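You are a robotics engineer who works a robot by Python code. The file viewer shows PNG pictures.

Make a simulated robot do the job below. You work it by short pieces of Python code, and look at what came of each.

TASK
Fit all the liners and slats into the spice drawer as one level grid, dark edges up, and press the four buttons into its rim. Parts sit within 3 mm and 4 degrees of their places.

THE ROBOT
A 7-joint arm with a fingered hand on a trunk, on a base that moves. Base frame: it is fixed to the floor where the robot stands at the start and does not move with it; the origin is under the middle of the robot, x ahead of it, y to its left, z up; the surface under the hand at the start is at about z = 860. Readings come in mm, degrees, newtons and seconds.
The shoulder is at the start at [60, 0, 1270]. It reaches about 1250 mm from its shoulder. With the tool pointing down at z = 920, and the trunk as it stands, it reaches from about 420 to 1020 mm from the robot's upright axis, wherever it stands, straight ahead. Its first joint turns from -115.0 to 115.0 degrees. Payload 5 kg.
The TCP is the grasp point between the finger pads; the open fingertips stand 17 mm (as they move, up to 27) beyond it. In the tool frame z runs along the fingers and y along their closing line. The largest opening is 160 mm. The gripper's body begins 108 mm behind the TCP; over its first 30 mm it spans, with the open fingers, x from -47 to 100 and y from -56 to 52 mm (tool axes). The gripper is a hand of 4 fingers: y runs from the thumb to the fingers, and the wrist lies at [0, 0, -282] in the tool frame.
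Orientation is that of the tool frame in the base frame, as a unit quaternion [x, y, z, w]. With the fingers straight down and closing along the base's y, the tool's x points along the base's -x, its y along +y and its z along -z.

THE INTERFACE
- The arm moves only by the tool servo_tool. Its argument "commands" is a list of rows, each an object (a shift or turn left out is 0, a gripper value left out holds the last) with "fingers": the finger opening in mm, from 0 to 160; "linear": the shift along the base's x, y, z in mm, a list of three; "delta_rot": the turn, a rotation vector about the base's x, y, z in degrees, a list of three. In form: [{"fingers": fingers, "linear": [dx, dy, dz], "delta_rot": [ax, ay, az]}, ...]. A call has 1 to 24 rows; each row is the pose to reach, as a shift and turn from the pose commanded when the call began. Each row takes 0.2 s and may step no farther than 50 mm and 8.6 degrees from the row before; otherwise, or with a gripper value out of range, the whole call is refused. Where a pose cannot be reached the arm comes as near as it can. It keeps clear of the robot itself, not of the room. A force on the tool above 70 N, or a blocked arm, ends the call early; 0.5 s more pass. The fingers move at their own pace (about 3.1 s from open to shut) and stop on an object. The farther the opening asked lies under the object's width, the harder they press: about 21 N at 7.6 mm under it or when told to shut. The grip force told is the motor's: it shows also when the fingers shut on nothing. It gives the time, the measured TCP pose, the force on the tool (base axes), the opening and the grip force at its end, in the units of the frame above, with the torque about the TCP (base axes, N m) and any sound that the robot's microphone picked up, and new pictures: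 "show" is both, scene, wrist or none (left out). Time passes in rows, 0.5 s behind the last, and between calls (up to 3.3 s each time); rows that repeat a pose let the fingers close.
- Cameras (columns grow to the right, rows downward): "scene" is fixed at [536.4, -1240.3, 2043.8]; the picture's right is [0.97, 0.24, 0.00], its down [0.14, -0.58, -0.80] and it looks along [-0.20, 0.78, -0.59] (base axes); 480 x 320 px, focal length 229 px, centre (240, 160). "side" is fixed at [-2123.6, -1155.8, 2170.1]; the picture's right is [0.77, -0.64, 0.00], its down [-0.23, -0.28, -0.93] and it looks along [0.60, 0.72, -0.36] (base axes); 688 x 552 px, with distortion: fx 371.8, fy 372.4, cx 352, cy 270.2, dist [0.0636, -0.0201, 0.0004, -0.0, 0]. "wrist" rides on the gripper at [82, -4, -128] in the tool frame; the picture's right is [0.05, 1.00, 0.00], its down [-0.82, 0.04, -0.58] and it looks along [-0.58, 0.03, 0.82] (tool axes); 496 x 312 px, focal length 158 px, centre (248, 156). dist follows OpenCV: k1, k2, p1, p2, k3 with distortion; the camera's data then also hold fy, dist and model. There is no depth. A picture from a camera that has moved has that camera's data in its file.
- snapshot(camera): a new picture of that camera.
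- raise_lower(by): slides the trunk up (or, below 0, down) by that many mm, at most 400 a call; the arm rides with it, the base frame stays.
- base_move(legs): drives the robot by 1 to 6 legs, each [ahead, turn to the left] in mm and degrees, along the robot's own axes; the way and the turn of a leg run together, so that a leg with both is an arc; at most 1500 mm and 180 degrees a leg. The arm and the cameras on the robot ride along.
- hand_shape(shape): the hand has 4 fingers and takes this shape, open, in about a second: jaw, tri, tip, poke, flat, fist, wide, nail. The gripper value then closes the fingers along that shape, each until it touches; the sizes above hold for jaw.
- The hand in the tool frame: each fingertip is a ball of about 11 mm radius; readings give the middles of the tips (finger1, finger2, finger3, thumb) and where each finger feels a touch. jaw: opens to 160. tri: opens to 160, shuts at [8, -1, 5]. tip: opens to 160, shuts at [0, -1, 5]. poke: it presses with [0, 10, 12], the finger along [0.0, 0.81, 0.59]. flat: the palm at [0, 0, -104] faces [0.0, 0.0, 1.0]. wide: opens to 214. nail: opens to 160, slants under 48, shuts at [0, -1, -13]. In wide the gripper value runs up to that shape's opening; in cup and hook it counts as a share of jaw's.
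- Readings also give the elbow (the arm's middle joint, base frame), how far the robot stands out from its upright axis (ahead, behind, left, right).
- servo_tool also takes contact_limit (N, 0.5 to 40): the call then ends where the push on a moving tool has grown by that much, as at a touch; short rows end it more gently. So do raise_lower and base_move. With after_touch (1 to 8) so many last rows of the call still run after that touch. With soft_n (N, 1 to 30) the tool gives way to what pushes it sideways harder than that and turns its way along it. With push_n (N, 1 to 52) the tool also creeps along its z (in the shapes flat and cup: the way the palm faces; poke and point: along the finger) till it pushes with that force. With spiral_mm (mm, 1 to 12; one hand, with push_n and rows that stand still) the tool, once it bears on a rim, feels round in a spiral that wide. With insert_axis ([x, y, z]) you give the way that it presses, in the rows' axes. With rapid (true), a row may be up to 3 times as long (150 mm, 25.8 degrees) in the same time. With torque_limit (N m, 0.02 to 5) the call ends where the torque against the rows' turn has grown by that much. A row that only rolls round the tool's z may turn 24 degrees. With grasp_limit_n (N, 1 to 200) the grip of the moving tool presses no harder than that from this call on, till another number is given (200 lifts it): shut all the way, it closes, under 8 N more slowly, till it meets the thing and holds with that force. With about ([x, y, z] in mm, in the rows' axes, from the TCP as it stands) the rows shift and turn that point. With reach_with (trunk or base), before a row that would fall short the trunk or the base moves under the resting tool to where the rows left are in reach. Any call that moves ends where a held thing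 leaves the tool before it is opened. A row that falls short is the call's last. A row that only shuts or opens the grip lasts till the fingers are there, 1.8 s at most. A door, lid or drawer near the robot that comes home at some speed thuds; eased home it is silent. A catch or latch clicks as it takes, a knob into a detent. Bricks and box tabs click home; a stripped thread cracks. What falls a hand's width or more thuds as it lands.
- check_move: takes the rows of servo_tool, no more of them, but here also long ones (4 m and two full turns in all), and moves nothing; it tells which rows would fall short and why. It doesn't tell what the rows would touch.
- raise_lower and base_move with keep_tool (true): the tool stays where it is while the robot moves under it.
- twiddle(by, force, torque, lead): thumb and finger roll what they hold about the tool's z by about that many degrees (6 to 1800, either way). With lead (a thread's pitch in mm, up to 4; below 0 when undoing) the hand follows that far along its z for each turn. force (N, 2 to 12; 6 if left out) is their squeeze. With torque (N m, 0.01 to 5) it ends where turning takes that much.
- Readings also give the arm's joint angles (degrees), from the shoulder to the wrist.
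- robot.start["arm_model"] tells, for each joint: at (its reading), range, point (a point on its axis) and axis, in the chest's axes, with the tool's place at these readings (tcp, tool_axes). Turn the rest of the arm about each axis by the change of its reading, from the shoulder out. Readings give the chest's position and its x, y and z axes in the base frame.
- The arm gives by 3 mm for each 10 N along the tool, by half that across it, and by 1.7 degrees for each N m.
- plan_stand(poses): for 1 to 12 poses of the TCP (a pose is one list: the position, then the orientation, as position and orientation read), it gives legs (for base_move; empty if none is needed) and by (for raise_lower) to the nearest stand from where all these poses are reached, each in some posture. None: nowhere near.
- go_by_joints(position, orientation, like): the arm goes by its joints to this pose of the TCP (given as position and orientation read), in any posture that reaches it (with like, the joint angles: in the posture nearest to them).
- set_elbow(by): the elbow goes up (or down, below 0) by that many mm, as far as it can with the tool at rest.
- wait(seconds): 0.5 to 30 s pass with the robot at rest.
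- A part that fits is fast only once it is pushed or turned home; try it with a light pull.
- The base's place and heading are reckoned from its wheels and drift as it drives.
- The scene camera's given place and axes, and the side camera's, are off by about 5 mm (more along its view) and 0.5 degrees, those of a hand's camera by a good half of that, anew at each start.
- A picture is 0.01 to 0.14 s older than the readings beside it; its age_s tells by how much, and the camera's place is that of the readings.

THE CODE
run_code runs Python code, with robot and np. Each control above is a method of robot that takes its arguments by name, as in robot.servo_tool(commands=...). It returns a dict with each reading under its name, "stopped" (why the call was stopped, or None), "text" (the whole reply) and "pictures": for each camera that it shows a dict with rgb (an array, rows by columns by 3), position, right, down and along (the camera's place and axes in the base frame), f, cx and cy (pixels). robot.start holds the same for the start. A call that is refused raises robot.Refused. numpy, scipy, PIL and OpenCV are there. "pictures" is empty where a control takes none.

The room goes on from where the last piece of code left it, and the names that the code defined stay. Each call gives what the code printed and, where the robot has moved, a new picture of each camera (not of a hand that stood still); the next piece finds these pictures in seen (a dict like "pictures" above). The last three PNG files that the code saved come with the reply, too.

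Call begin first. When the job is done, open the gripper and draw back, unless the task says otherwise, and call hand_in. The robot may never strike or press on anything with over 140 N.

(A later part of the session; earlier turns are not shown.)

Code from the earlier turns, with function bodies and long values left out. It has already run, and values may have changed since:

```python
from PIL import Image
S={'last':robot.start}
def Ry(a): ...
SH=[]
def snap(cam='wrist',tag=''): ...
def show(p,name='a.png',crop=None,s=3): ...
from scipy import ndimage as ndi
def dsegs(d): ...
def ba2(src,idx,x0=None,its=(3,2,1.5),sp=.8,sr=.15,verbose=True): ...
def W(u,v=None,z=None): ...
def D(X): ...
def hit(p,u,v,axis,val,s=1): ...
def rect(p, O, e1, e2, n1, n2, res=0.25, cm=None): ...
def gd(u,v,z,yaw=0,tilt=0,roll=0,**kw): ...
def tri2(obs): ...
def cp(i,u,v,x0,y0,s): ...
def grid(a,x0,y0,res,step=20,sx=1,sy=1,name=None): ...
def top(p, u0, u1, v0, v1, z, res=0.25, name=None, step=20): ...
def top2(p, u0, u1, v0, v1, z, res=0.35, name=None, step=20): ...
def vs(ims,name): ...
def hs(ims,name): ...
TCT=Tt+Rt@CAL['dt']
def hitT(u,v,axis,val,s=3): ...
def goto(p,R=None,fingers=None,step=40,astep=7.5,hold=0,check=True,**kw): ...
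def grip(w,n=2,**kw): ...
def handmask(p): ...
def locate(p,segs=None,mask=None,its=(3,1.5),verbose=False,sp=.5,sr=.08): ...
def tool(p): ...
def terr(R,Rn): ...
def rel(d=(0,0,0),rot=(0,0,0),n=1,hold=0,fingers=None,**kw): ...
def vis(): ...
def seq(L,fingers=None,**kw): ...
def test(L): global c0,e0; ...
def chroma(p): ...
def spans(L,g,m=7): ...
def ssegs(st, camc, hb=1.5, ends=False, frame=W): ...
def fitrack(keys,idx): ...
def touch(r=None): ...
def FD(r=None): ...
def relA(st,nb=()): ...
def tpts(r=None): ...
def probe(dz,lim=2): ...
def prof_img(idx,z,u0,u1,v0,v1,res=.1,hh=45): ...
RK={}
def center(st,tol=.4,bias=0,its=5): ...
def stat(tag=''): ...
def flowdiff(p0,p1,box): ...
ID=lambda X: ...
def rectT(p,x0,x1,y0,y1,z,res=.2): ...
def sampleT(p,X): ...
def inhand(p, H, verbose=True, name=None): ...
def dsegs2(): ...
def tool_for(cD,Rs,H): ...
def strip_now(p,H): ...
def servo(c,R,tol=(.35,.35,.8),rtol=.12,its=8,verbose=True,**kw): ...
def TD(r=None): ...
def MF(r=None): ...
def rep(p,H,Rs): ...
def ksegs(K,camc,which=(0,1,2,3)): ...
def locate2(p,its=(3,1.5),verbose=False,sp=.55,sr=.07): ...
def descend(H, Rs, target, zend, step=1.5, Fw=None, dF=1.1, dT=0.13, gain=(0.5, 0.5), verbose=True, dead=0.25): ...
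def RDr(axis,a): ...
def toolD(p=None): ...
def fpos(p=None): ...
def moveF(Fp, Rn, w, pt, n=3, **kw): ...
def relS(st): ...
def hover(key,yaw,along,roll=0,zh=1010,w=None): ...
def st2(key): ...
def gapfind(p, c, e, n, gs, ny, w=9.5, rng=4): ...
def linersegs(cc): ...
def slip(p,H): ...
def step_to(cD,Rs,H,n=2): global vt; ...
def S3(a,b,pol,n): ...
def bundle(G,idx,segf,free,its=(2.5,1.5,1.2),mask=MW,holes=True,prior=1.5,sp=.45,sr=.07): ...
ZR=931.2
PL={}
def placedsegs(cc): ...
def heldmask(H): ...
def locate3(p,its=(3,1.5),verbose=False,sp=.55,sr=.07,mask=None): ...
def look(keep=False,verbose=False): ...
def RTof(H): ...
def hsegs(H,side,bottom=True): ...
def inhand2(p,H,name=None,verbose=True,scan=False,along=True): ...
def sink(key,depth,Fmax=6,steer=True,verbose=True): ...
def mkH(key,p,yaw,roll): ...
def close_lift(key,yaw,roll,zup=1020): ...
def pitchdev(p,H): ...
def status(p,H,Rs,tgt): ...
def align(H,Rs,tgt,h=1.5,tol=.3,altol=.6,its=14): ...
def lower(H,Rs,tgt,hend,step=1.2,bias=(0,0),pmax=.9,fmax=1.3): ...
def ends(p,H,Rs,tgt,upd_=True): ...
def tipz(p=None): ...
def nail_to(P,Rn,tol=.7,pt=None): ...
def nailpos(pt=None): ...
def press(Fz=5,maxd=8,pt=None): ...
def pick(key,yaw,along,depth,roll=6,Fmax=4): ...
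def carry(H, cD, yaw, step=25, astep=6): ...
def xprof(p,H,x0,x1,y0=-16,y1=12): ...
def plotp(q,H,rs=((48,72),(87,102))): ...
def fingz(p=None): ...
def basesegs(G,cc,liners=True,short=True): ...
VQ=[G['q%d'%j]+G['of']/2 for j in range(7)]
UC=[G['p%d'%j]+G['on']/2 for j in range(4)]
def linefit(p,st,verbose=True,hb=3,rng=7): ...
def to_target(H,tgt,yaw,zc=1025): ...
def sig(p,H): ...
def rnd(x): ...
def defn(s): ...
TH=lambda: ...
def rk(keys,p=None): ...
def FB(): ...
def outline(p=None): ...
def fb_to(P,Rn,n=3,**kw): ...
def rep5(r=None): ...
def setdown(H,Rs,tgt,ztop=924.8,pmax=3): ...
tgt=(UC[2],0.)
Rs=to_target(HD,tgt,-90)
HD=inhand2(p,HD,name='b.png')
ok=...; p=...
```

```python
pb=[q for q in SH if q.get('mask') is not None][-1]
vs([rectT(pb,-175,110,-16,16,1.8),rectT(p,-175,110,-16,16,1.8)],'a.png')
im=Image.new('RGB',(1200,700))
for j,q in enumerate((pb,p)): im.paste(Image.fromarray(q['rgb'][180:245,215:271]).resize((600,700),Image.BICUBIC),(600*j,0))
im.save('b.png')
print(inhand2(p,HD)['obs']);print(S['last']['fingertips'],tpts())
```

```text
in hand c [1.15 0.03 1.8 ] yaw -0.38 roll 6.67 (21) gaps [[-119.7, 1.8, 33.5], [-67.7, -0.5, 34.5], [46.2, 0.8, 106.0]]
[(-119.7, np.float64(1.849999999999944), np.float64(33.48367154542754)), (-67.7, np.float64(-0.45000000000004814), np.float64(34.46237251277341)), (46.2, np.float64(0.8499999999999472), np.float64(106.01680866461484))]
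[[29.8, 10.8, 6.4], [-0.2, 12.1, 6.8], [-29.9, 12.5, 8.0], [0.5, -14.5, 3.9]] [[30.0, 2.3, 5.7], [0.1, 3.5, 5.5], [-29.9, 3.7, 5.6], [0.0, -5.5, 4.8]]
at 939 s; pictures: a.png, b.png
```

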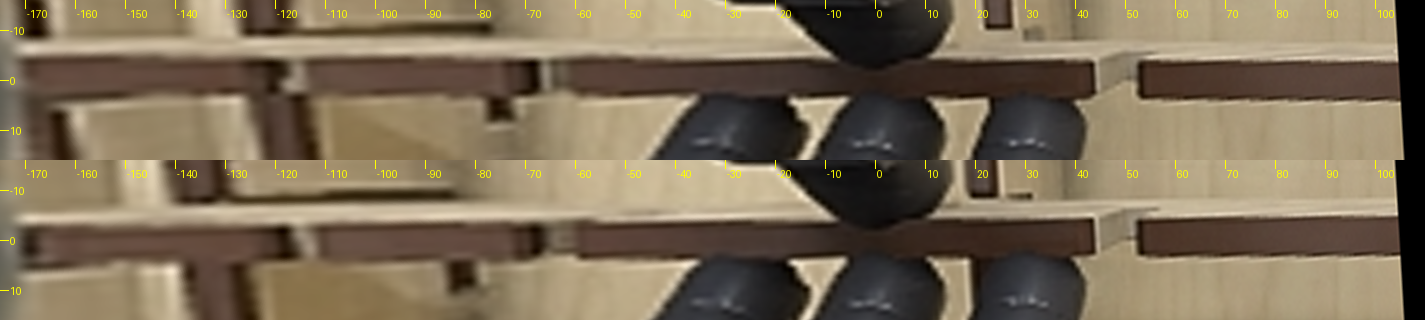

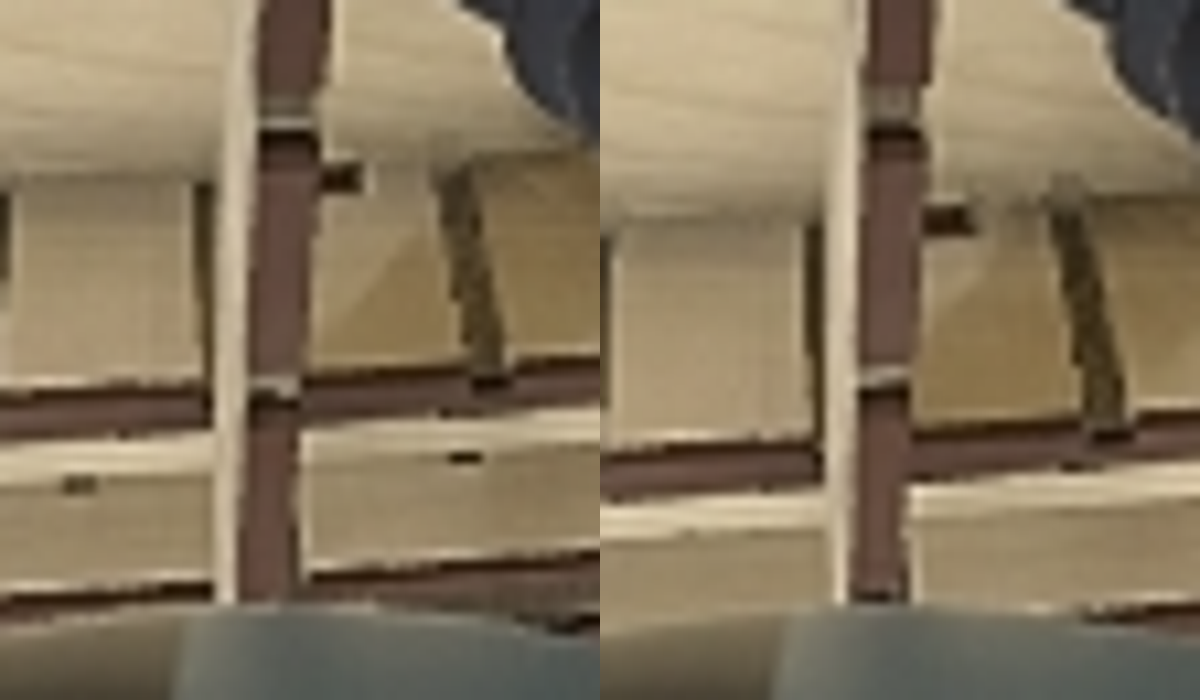

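```python
rel((0,0,5),n=3,hold=3);p=look();HD['pitch']=.55
h=inhand2(p,HD,name='b.png');HD.update(h);HD['ref']=sig(p,HD)
tgt=(UC[2],0.3)
p,ok=align(HD,Rs,tgt,h=2,tol=.5,altol=.4);print(ok,S['last']['fingertips'])
show(p,'a.png',(200,170,290,250),10)
```

```text
in hand c [ 1.15 -0.05  1.8 ] yaw -0.28 roll 6.55 (20) gaps [[-119.7, 2.0, 35.3], [-67.7, -0.5, 30.7], [46.2, 0.9, 103.4]]
lat -2.79  1.65 al  0.08 h   5.9   1.6 | top 995.0 rot [ 0.09  0.53 -0.55] | F -0.0  0.1 up  0.1 Tp  0.01 Ty -0.03 | pit 0.0(1.0) yaw -0.28 roll 6.5(22)
lat  0.00  0.20 al -0.57 h   4.3   3.8 | top 995.3 rot [-0.04  0.07 -0.02] | F -0.4  0.2 up -0.0 Tp  0.02 Ty -0.01 | pit 0.0(1.0) yaw -0.29 roll 6.6(23)
lat -0.18  0.16 al -0.07 h   2.6   2.4 | top 993.7 rot [-0.09  0.03 -0.04] | F  0.4  0.0 up -0.7 Tp -0.01 Ty  0.02 | pit 0.0(1.0) yaw -0.28 roll 6.6(25)
True [[29.8, 10.8, 6.4], [0.1, 11.5, 6.1], [-29.9, 12.5, 8.0], [0.5, -14.5, 3.9]]
at 942 s; pictures: scene, wrist, side, b.png, a.png
```

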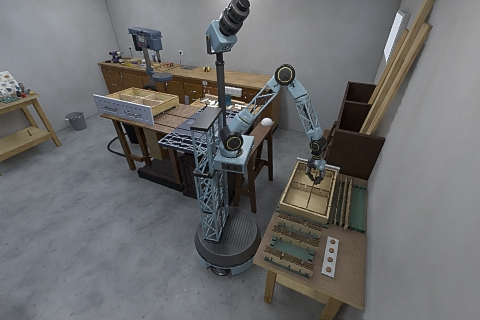

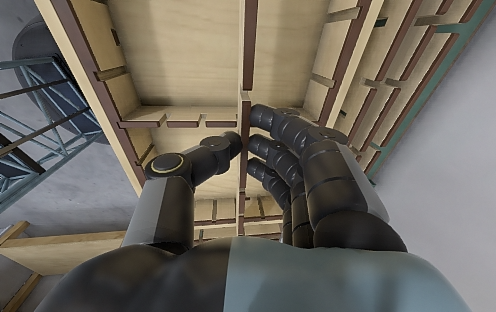

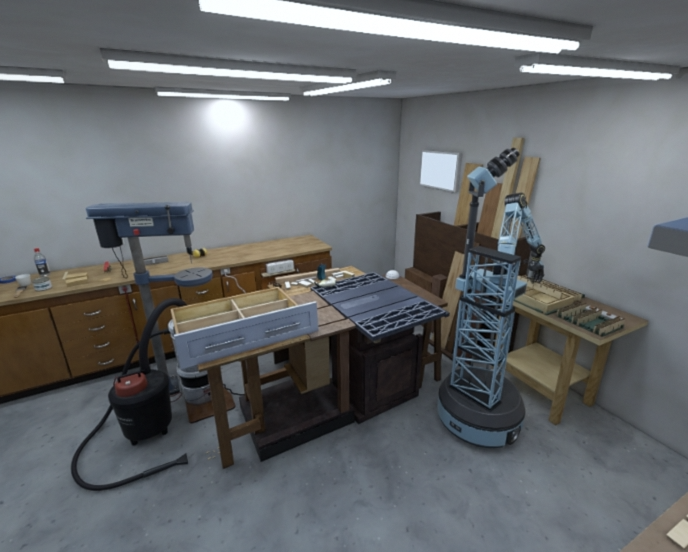

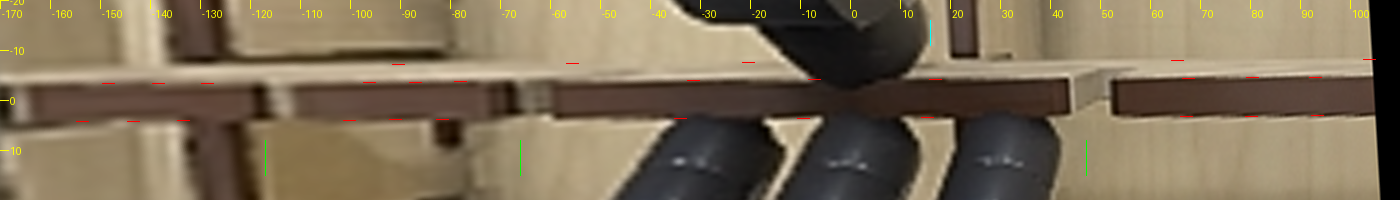

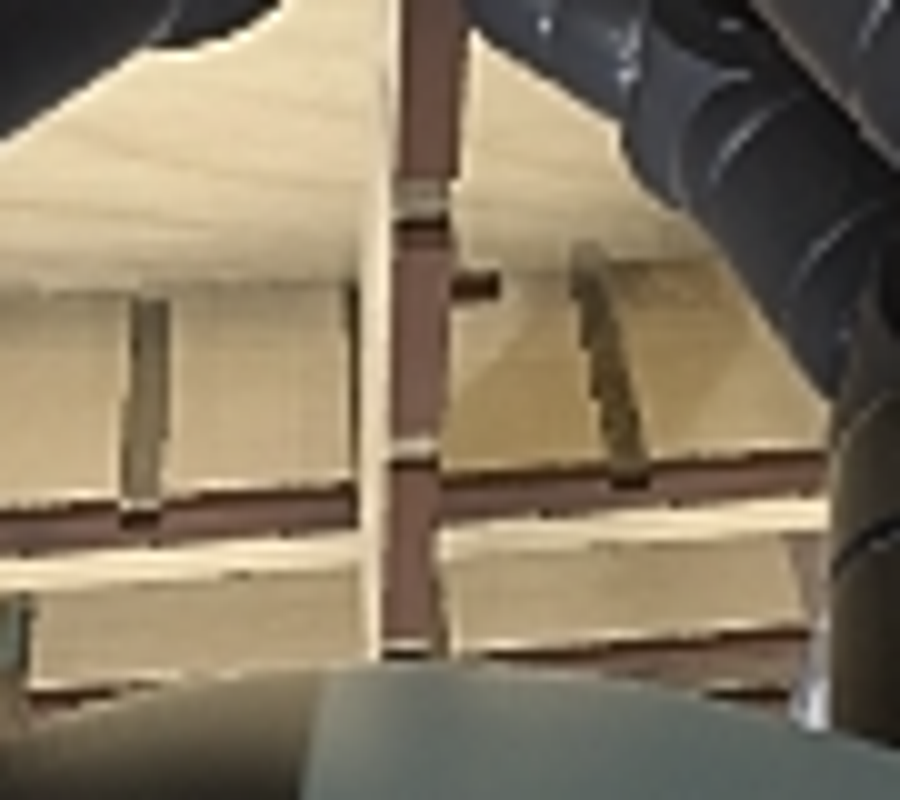

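```python
p,ok=lower(HD,Rs,tgt,-7,pmax=.7);print(ok)
show(p,'a.png',(200,170,290,250),10)
```

```text
lat -0.17  0.15 al -0.07 h   2.6   2.4 | top 993.7 rot [-0.09  0.03 -0.04] | F  0.4  0.0 up -0.7 Tp -0.01 Ty  0.02 | pit 0.0(1.0) yaw -0.28 roll 6.6(21)
lat -0.08  0.34 al  0.04 h   2.1   1.7 | top 993.1 rot [-0.12  0.06 -0.05] | F  0.3 -0.1 up  0.1 Tp -0.01 Ty  0.01 | pit 0.0(1.0) yaw -0.28 roll 6.6(22)
lat  0.94 -0.16 al  0.26 h   0.6   0.1 | top 991.5 rot [-0.19  0.07  0.14] | F  0.1  0.1 up -0.2 Tp -0.04 Ty  0.03 | pit 0.0(1.0) yaw -0.09 roll 6.5(21)
lat  1.16  0.02 al  0.40 h  -0.9  -1.5 | top 990.0 rot [-0.15  0.08  0.14] | F -0.1  0.0 up  0.4 Tp  0.03 Ty  0.03 | pit 0.0(1.0) yaw -0.09 roll 6.5(21)
lat  0.21 -0.86 al  0.10 h  -1.4  -2.1 | top 989.4 rot [-0.21  0.08  0.13] | F -0.2 -0.0 up  0.1 Tp -0.02 Ty -0.02 | pit 0.0(1.0) yaw -0.09 roll 6.5(20)
lat  0.84 -0.18 al -0.59 h  -3.0  -3.6 | top 987.9 rot [-0.16  0.07  0.13] | F -0.2 -0.1 up -0.4 Tp  0.02 Ty -0.01 | pit 0.0(1.0) yaw -0.11 roll 6.5(21)
lat  0.44 -0.30 al  0.32 h  -4.2  -4.8 | top 986.7 rot [-0.18  0.08  0.09] | F  0.3 -0.2 up -0.1 Tp -0.01 Ty -0.02 | pit 0.0(1.0) yaw -0.13 roll 6.6(21)
lat -0.08 -0.57 al  0.35 h  -5.5  -6.0 | top 985.5 rot [-0.29  0.06  0.06] | F -0.2  0.2 up -0.2 Tp  0.02 Ty  0.00 | pit 0.0(1.0) yaw -0.16 roll 6.4(23)
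lat  0.19 -0.11 al  0.65 h  -7.2  -7.6 | top 983.8 rot [-0.33  0.05  0.04] | F -0.3  0.2 up  0.1 Tp -0.01 Ty -0.04 | pit -0.3(0.9) yaw -0.08 roll 6.4(20)
True
at 949 s; pictures: scene, wrist, side, a.png
```

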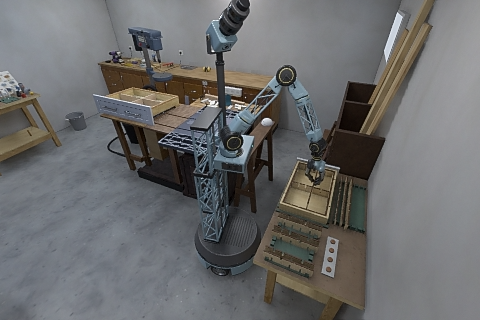

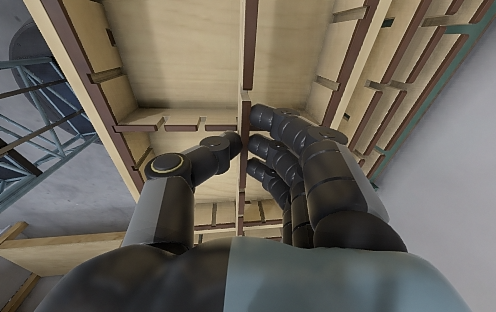

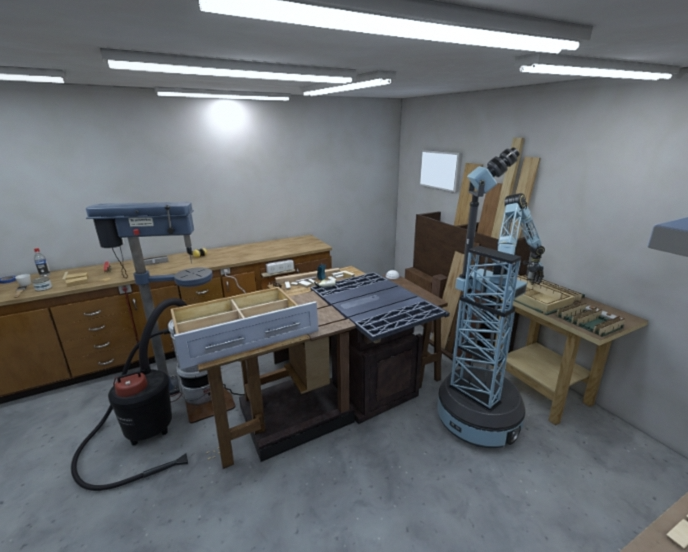

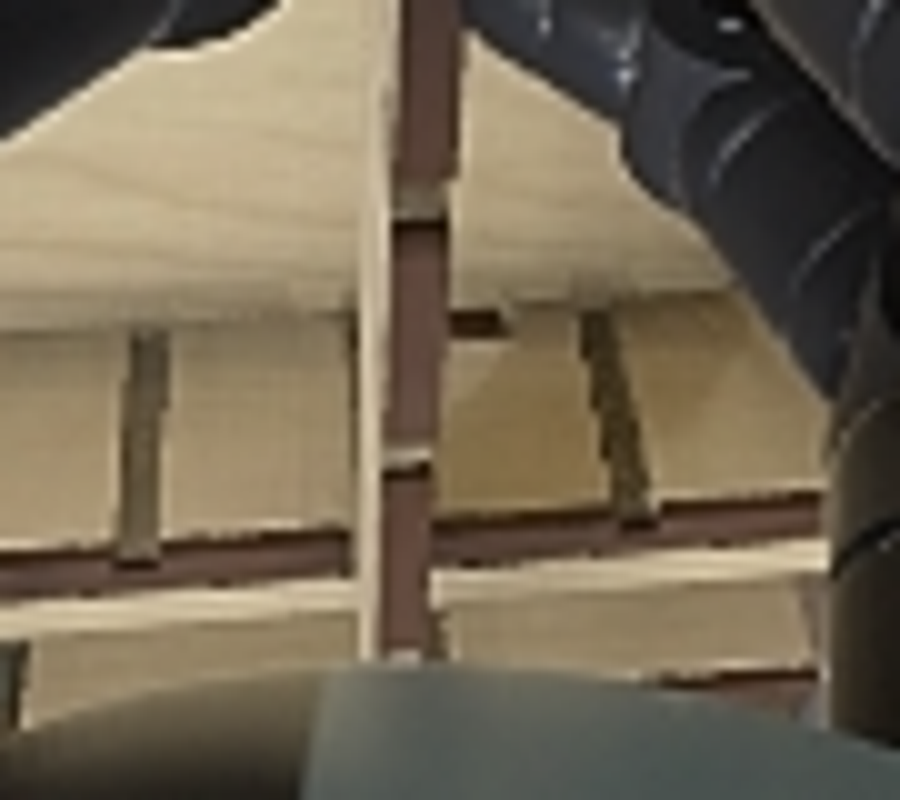

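```python
e,c,R=ends(p,HD,Rs,tgt);hend=e[:,2].mean()-(tipz(p)-933.8);print(hend)
p,ok=lower(HD,Rs,tgt,hend,step=3,pmax=1.0,fmax=2.5);print(ok,tipz())
show(p,'a.png',(110,0,390,250),3)
```

```text
-38.45734588177993
lat  0.19 -0.11 al  0.65 h  -7.2  -7.6 | top 983.8 rot [-0.33  0.05  0.04] | F -0.3  0.2 up  0.1 Tp -0.01 Ty -0.04 | pit -0.3(0.9) yaw -0.09 roll 6.4(21)
lat  0.09 -0.10 al -0.16 h  -9.6 -10.2 | top 981.3 rot [0.08 0.08 0.02] | F -0.4 -0.0 up -0.5 Tp -0.02 Ty -0.12 | pit -0.5(0.9) yaw -0.10 roll 6.8(22)
lat  0.40  0.52 al -0.53 h -12.5 -13.3 | top 978.3 rot [ 0.31  0.1  -0.02] | F  0.4 -0.2 up  0.0 Tp  0.05 Ty -0.06 | pit -0.3(0.9) yaw -0.14 roll 6.9(22)
lat  0.30 -0.04 al  0.04 h -15.3 -16.1 | top 975.5 rot [0.07 0.09 0.04] | F  0.1  0.1 up  0.2 Tp -0.01 Ty -0.06 | pit -0.3(0.9) yaw -0.09 roll 6.7(23)
lat  0.39 -0.00 al  0.44 h -18.8 -19.6 | top 972.0 rot [0.23 0.1  0.05] | F -0.3 -0.1 up -0.2 Tp  0.02 Ty -0.08 | pit -0.3(0.9) yaw -0.08 roll 6.9(22)
lat -0.69 -0.03 al -0.03 h -22.3 -22.4 | top 968.9 rot [-0.43  0.01 -0.08] | F -0.1  0.7 up -0.2 Tp -0.03 Ty -0.07 | pit -0.3(0.9) yaw -0.18 roll 6.3(24)
lat -0.22  0.11 al  0.35 h -25.0 -25.1 | top 966.2 rot [-0.29  0.01 -0.04] | F -0.1  0.5 up -0.4 Tp -0.03 Ty -0.04 | pit -0.5(0.8) yaw -0.15 roll 6.4(24)
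lat -0.07 -0.07 al  0.68 h -27.2 -27.4 | top 963.9 rot [-0.27  0.02 -0.  ] | F  0.1  0.5 up -0.0 Tp -0.01 Ty -0.10 | pit -0.3(0.9) yaw -0.16 roll 6.4(24)
lat -0.45 -0.02 al  0.07 h -30.5 -31.0 | top 960.5 rot [-0.24  0.06 -0.05] | F  0.0 -0.5 up -0.1 Tp -0.03 Ty -0.05 | pit -0.2(0.9) yaw -0.22 roll 6.4(24)
lat  0.50  0.27 al -0.09 h -34.0 -34.5 | top 956.9 rot [0.08 0.07 0.03] | F  0.0  0.0 up -0.1 Tp  0.03 Ty -0.06 | pit -0.2(1.0) yaw -0.17 roll 6.7(26)
lat  0.24 -0.08 al -0.21 h -36.5 -37.2 | top 954.4 rot [-0.18  0.09  0.04] | F  0.1 -0.1 up -0.3 Tp -0.01 Ty -0.03 | pit 0.0(0.9) yaw -0.16 roll 6.5(26)
lat  0.32 -0.02 al -0.07 h -38.0 -38.6 | top 952.9 rot [-0.1   0.07  0.04] | F  0.1 -0.1 up  0.1 Tp  0.01 Ty -0.01 | pit -0.2(0.9) yaw -0.16 roll 6.5(27)
True 933.9387199351158
at 961 s; pictures: scene, wrist, side, a.png
```

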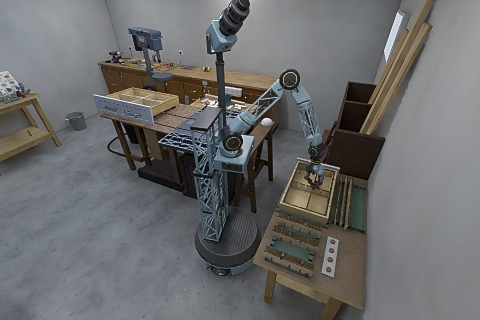

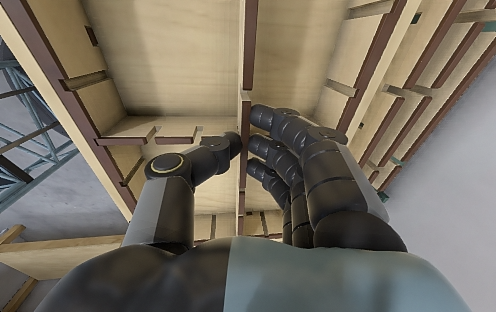

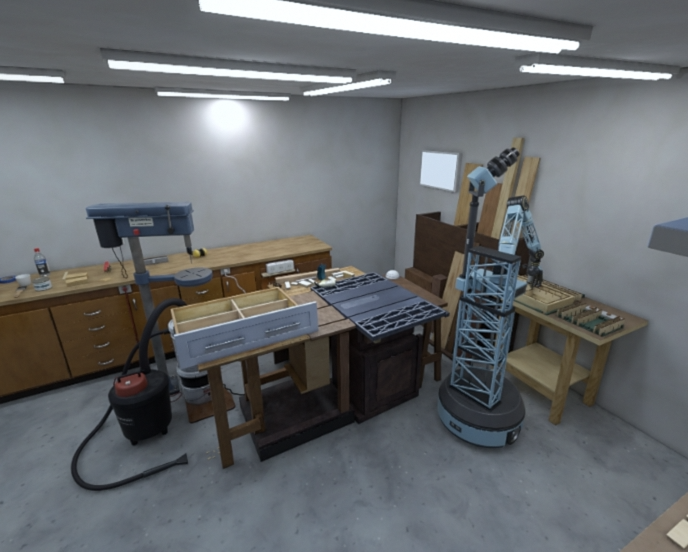

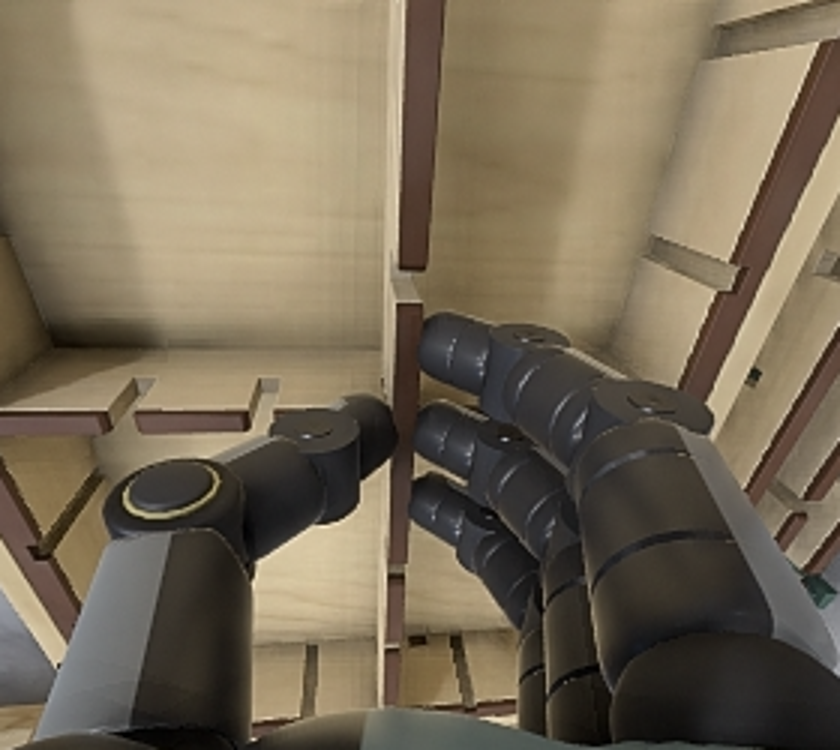

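```python
r=grip(16,3);S['H']=None;stat();print([l for l in r['text'].split('\n') if 'sound' in l or 'heard' in l])
rel((0,0,90),n=7,hold=2);stat()
p=look(True,verbose=True);show(p,'a.png',None,2)
```

```text
[ 18.58  -1.26 954.1 ] w 15.8 gf 0.0 T [0.0, 0.0, -0.03] ['mean force: [0.03, -0.17, -0.61]'] 
[]
 [  17.82   -3.55 1043.9 ] w 15.8 gf 0.1 T [-0.02, 0.01, 0.0] ['mean force: [0.05, -0.11, 0.54]'] 
locate n 245 145 0 dv [-0.35  1.01 -0.2  -0.01  0.07  0.04] sd [0.42 0.17 0.1  0.03 0.07 0.02] mad 0.12
at 965 s; pictures: scene, wrist, side, a.png
```

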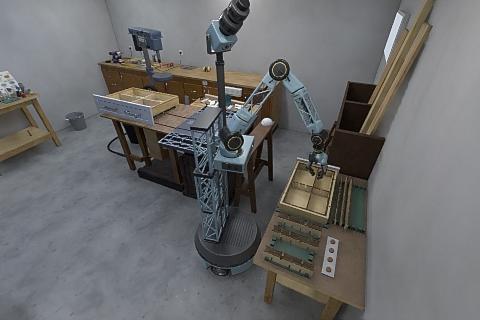

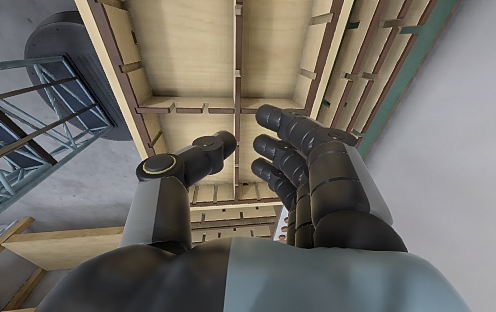

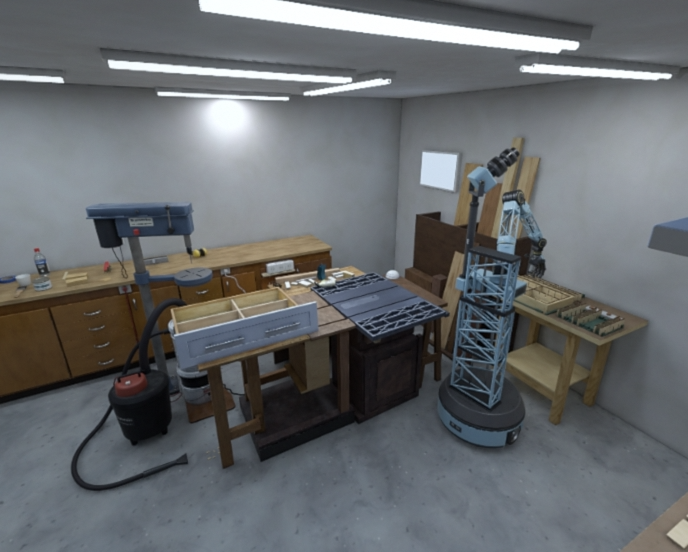

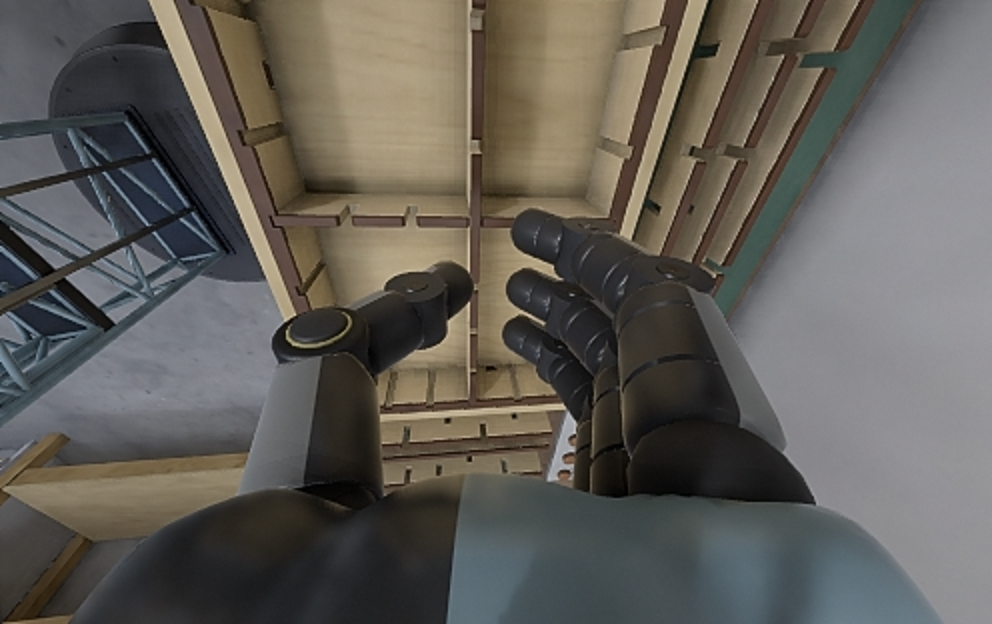

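```python
gd(-90,120,1060,0,hold=2);pa=look(True,True)
gd(-90,-130,1060,0,hold=2);pb=look(True,True)
hs([top(pa,-155,60,-30,260,931.2,.4,step=20),top(pb,-155,60,-260,30,931.2,.4,step=20)],'a.png')
show(pb,'b.png',None,2)
```

```text
locate n 444 38 3 dv [-0.66 -0.13  0.37  0.    0.03 -0.04] sd [0.17 0.19 0.16 0.03 0.03 0.02] mad 0.13
locate n 470 55 3 dv [-0.38 -0.07  0.61 -0.04 -0.02  0.02] sd [0.17 0.22 0.19 0.03 0.04 0.02] mad 0.13
at 970 s; pictures: scene, wrist, side, a.png, b.png
```

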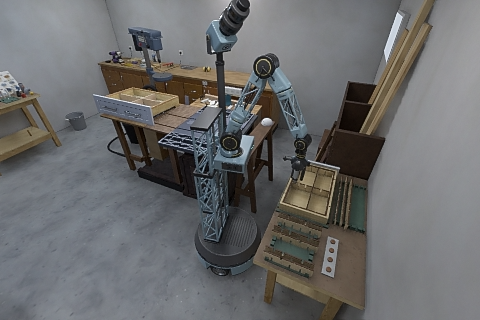

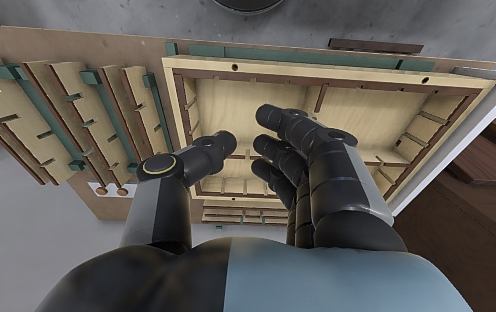

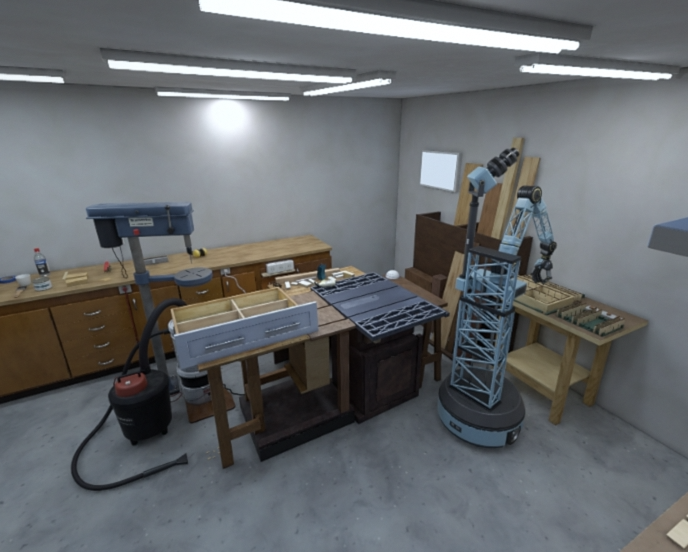

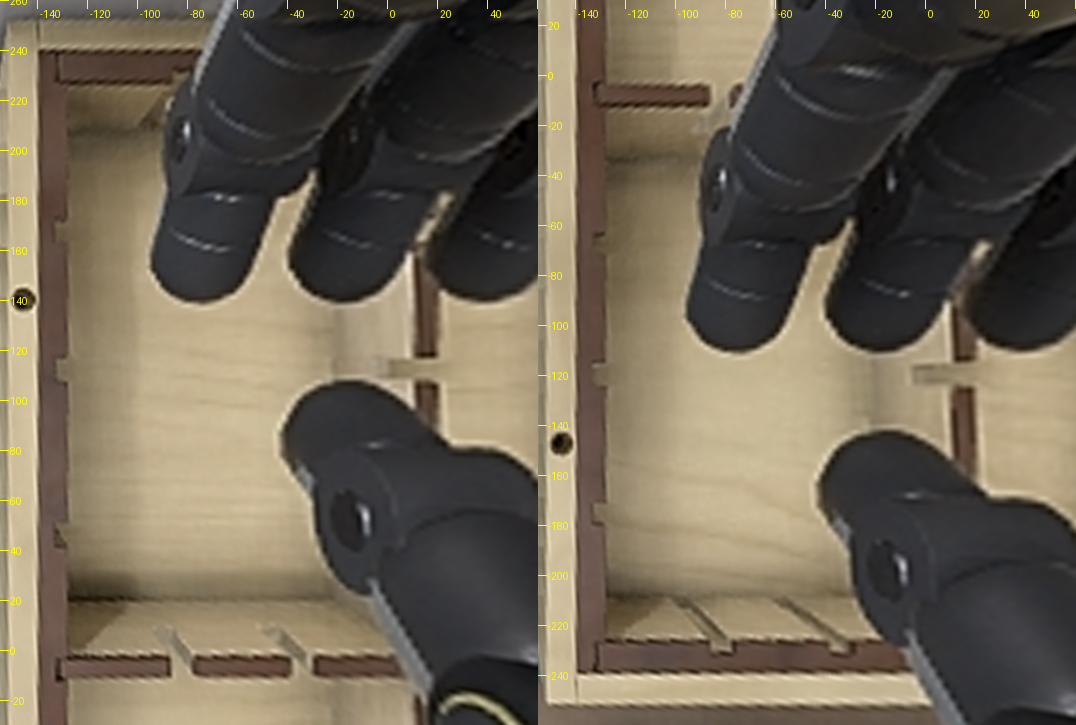

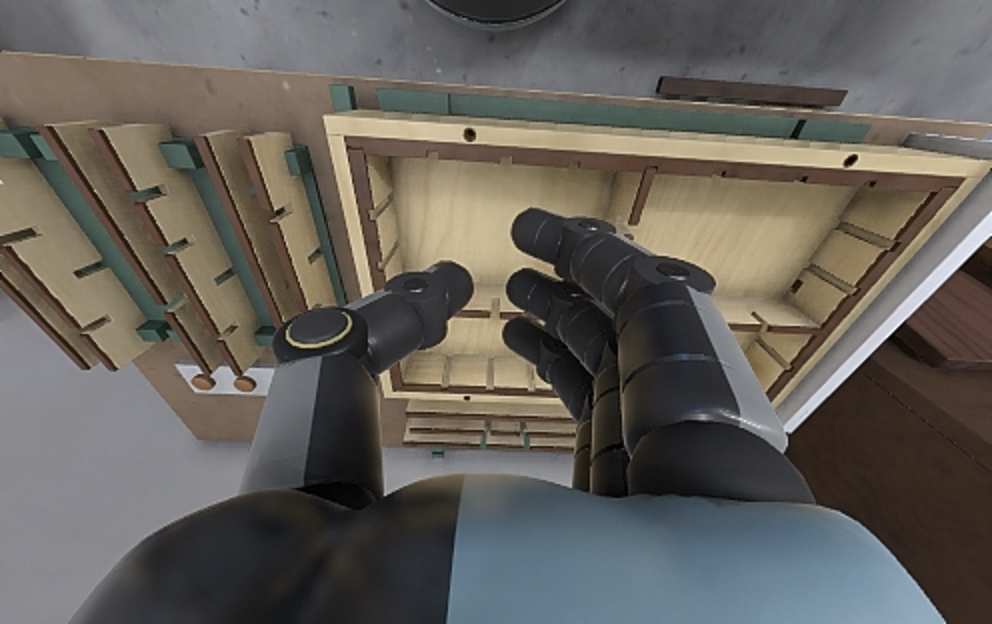

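```python
PL['B5']=dict(c=np.array([UC[2],0.,ZR]),ang=90.,L=231.7,t=7.3,g=[[float(x) for x in VQ]]*2)
show(pb,'a.png',(300,10,460,90),7)
print(tri2([(pb,330,41),(pa,330,41)]))
show(pa,'b.png',None,2)
print(rk(['A0','A1','A3','A4'],pb),[RK[k]['c'][1].round(1) for k in ('A0','A1','A3','A4')])
s0=robot.start['pictures']['scene']['rgb'];s1=snap('scene');SH.pop()
hs([Image.fromarray(x[130:320,220:400]).resize((630,665),Image.BICUBIC) for x in (s0,s1['rgb'])],'c.png')
```

```text
(array([  -6914.62,   85213.39, -202950.94]), array([21.03, 21.03]))
[np.float64(0.5), np.float64(0.5), np.float64(0.5), np.float64(0.5)] [np.float64(-316.8), np.float64(-348.6), np.float64(-423.4), np.float64(-459.3)]
at 970 s; pictures: a.png, b.png, c.png
```

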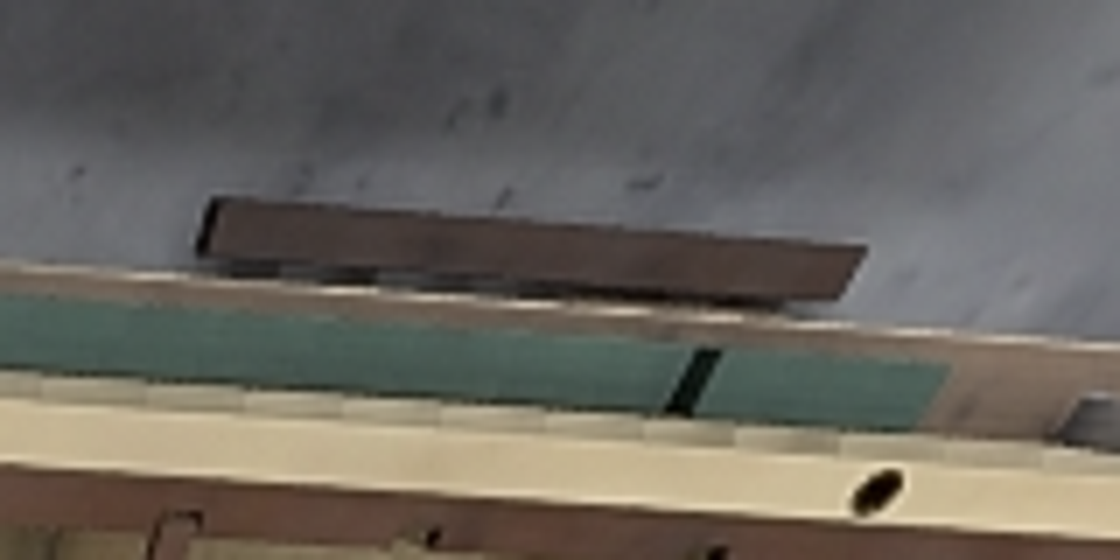

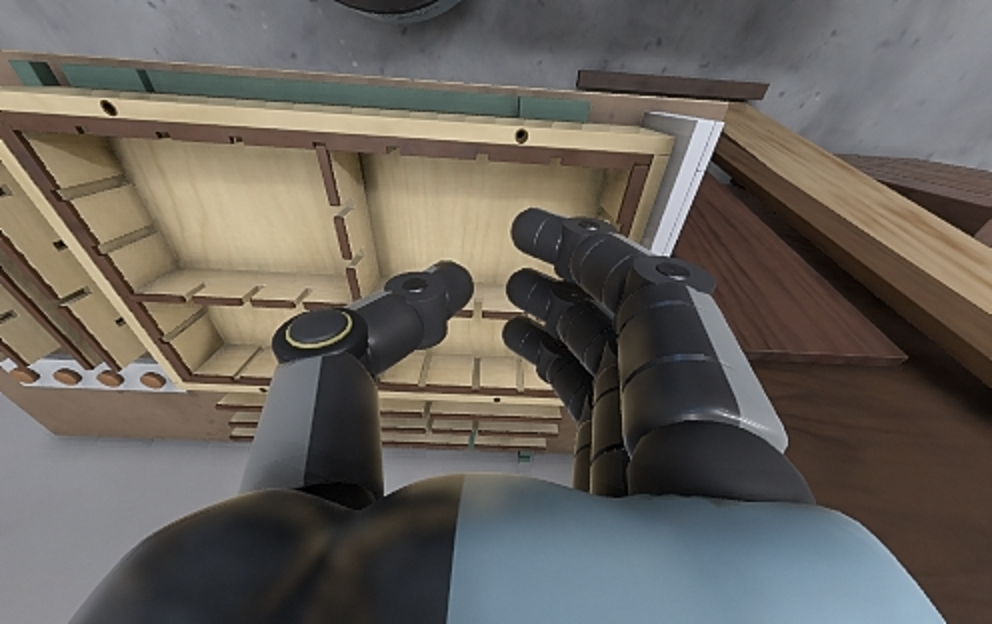

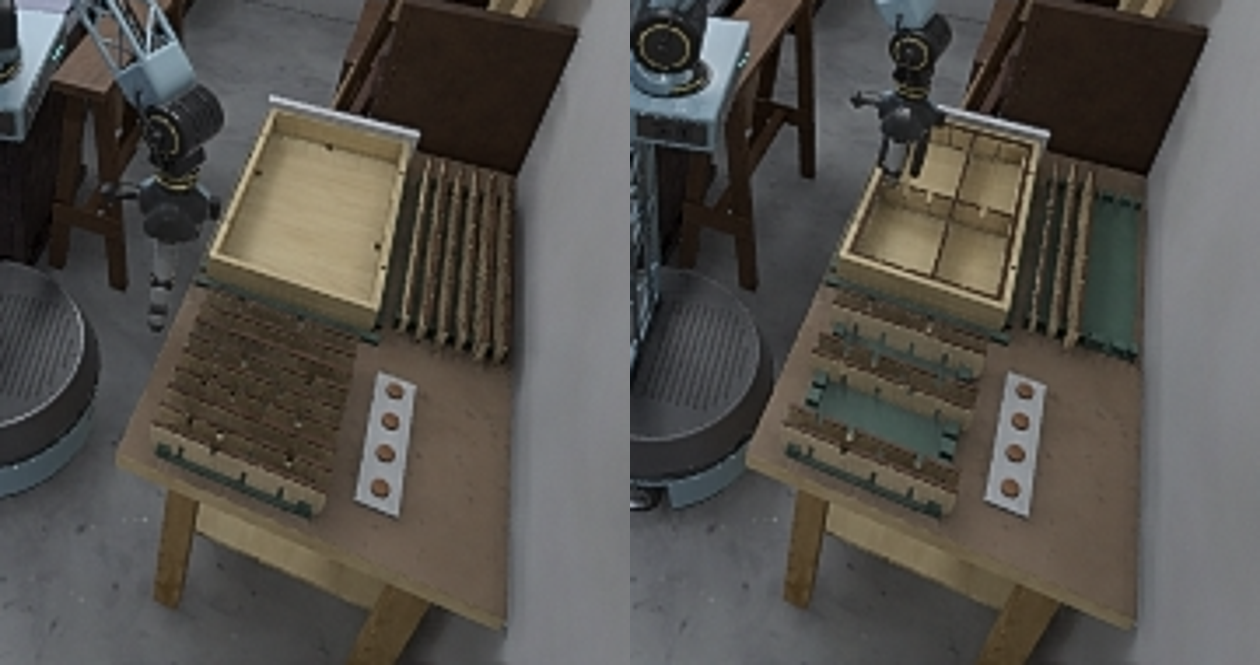

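```python
for k,v in (('A0',-319.4),('A1',-355.4),('A3',-427.5),('A4',-463.6)): RK[k]['c'][1]=v
def alongfit(p,H,verbose=True):
    R=RTof(H).as_matrix();out=[]
    for g_ in H['gaps']:
        x=H['c'][0]+g_
        if not 25<x<96: continue
        es=[]
        for sg in (-1,1):
            vis=(TCT[0]-(x+sg*4.6))*sg<0   # this wall faces the camera
            s=np.arange(-3.5,3.51,.05)
            X=H['c']+(g_+sg*4.6+s)[:,None,None]*R[:,0]+np.array([-1.5,-.75,0,.75,1.5])[None,:,None]*R[:,1]+(4 if vis else 1.5)*R[:,2]
            g=sampleT(p,X).mean((1,2));d=-sg*ndi.gaussian_filter1d(np.nan_to_num(g),6,order=1);d[:8]=d[-8:]=0;k=d.argmax();es.append((s[k],d[k]*20))
        out.append((g_,(es[0][0]+es[1][0])/2,9.2+es[1][0]-es[0][0],min(es[0][1],es[1][1])))
    if verbose: print('along (gap, offset, width, strength)',np.round(out,2).tolist())
    return out
gd(0,-400,1040,0);pick('A3',0,5.5,3)
HD=close_lift('A3',0,6,zup=1020);HD['ref']=sig(SH[-1],HD);print(HD['wt']);alongfit(SH[-1],HD)
```

```text
centred off 0.18 [   7.8  -427.57  945.82] line [-0.25  0.    0.  ]
ori err [ 0.11 -0.04  0.18] along [-1.8 -0.  -0. ]
centred off -0.32 [   4.88 -427.72  938.12] line [0.1 0.  0. ]
off 0.25 [   5.79 -428.35  922.42] -1.1 [-0.   0.3 -0.1] 10.5 [None, None, None, None]
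off -0.88 [   5.83 -428.53  922.12] -0.2 [-0.2  0.1  0.3] 8.7 [[4.4, 4.6], [4.9, 4.9], [5.2, 4.6], [-2.8, 4.2]]
off -0.85 [   5.81 -428.4   922.17] -0.1 [-0.1 -0.2 -0.1] 7.9 [[5.5, 3.9], [4.8, 5.7], [5.4, 5.4], [-3.3, 3.9]]
[-0.2  0.2 -1.1] 7.3 [[4.2, 4.3], [4.6, 5.4], [4.8, 5.1], [-3.2, 3.8]]
[-0.6  0.4 -0.6] 7.3 [[4.7, 3.9], [5.5, 5.1], [4.9, 5.7], [-3.4, 4.1]]
 [   7.02 -427.03 1020.4 ] w 7.3 gf 21.4 T [-0.02, 0.02, -0.03] ['mean force: [-0.03, 0.44, -0.47]', 'touch: [[29.8, 4.6, 3.7], [-0.2, 5.1, 4.8], [-29.8, 5.3, 4.8], [-0.2, -3.2, 4.1]]'] 
in hand c [5.32 1.13 1.88] yaw -0.01 roll 7.79 (52) gaps [[81.7, -0.4, 21.2], [33.8, 0.8, 51.0], [-72.1, -2.2, 14.3]]
0.47
along (gap, offset, width, strength) [[81.7, -0.4, 8.7, 44.36], [33.8, -0.55, 8.8, 45.67]]
at 994 s; pictures: scene, wrist, side, b.png, a.png
```

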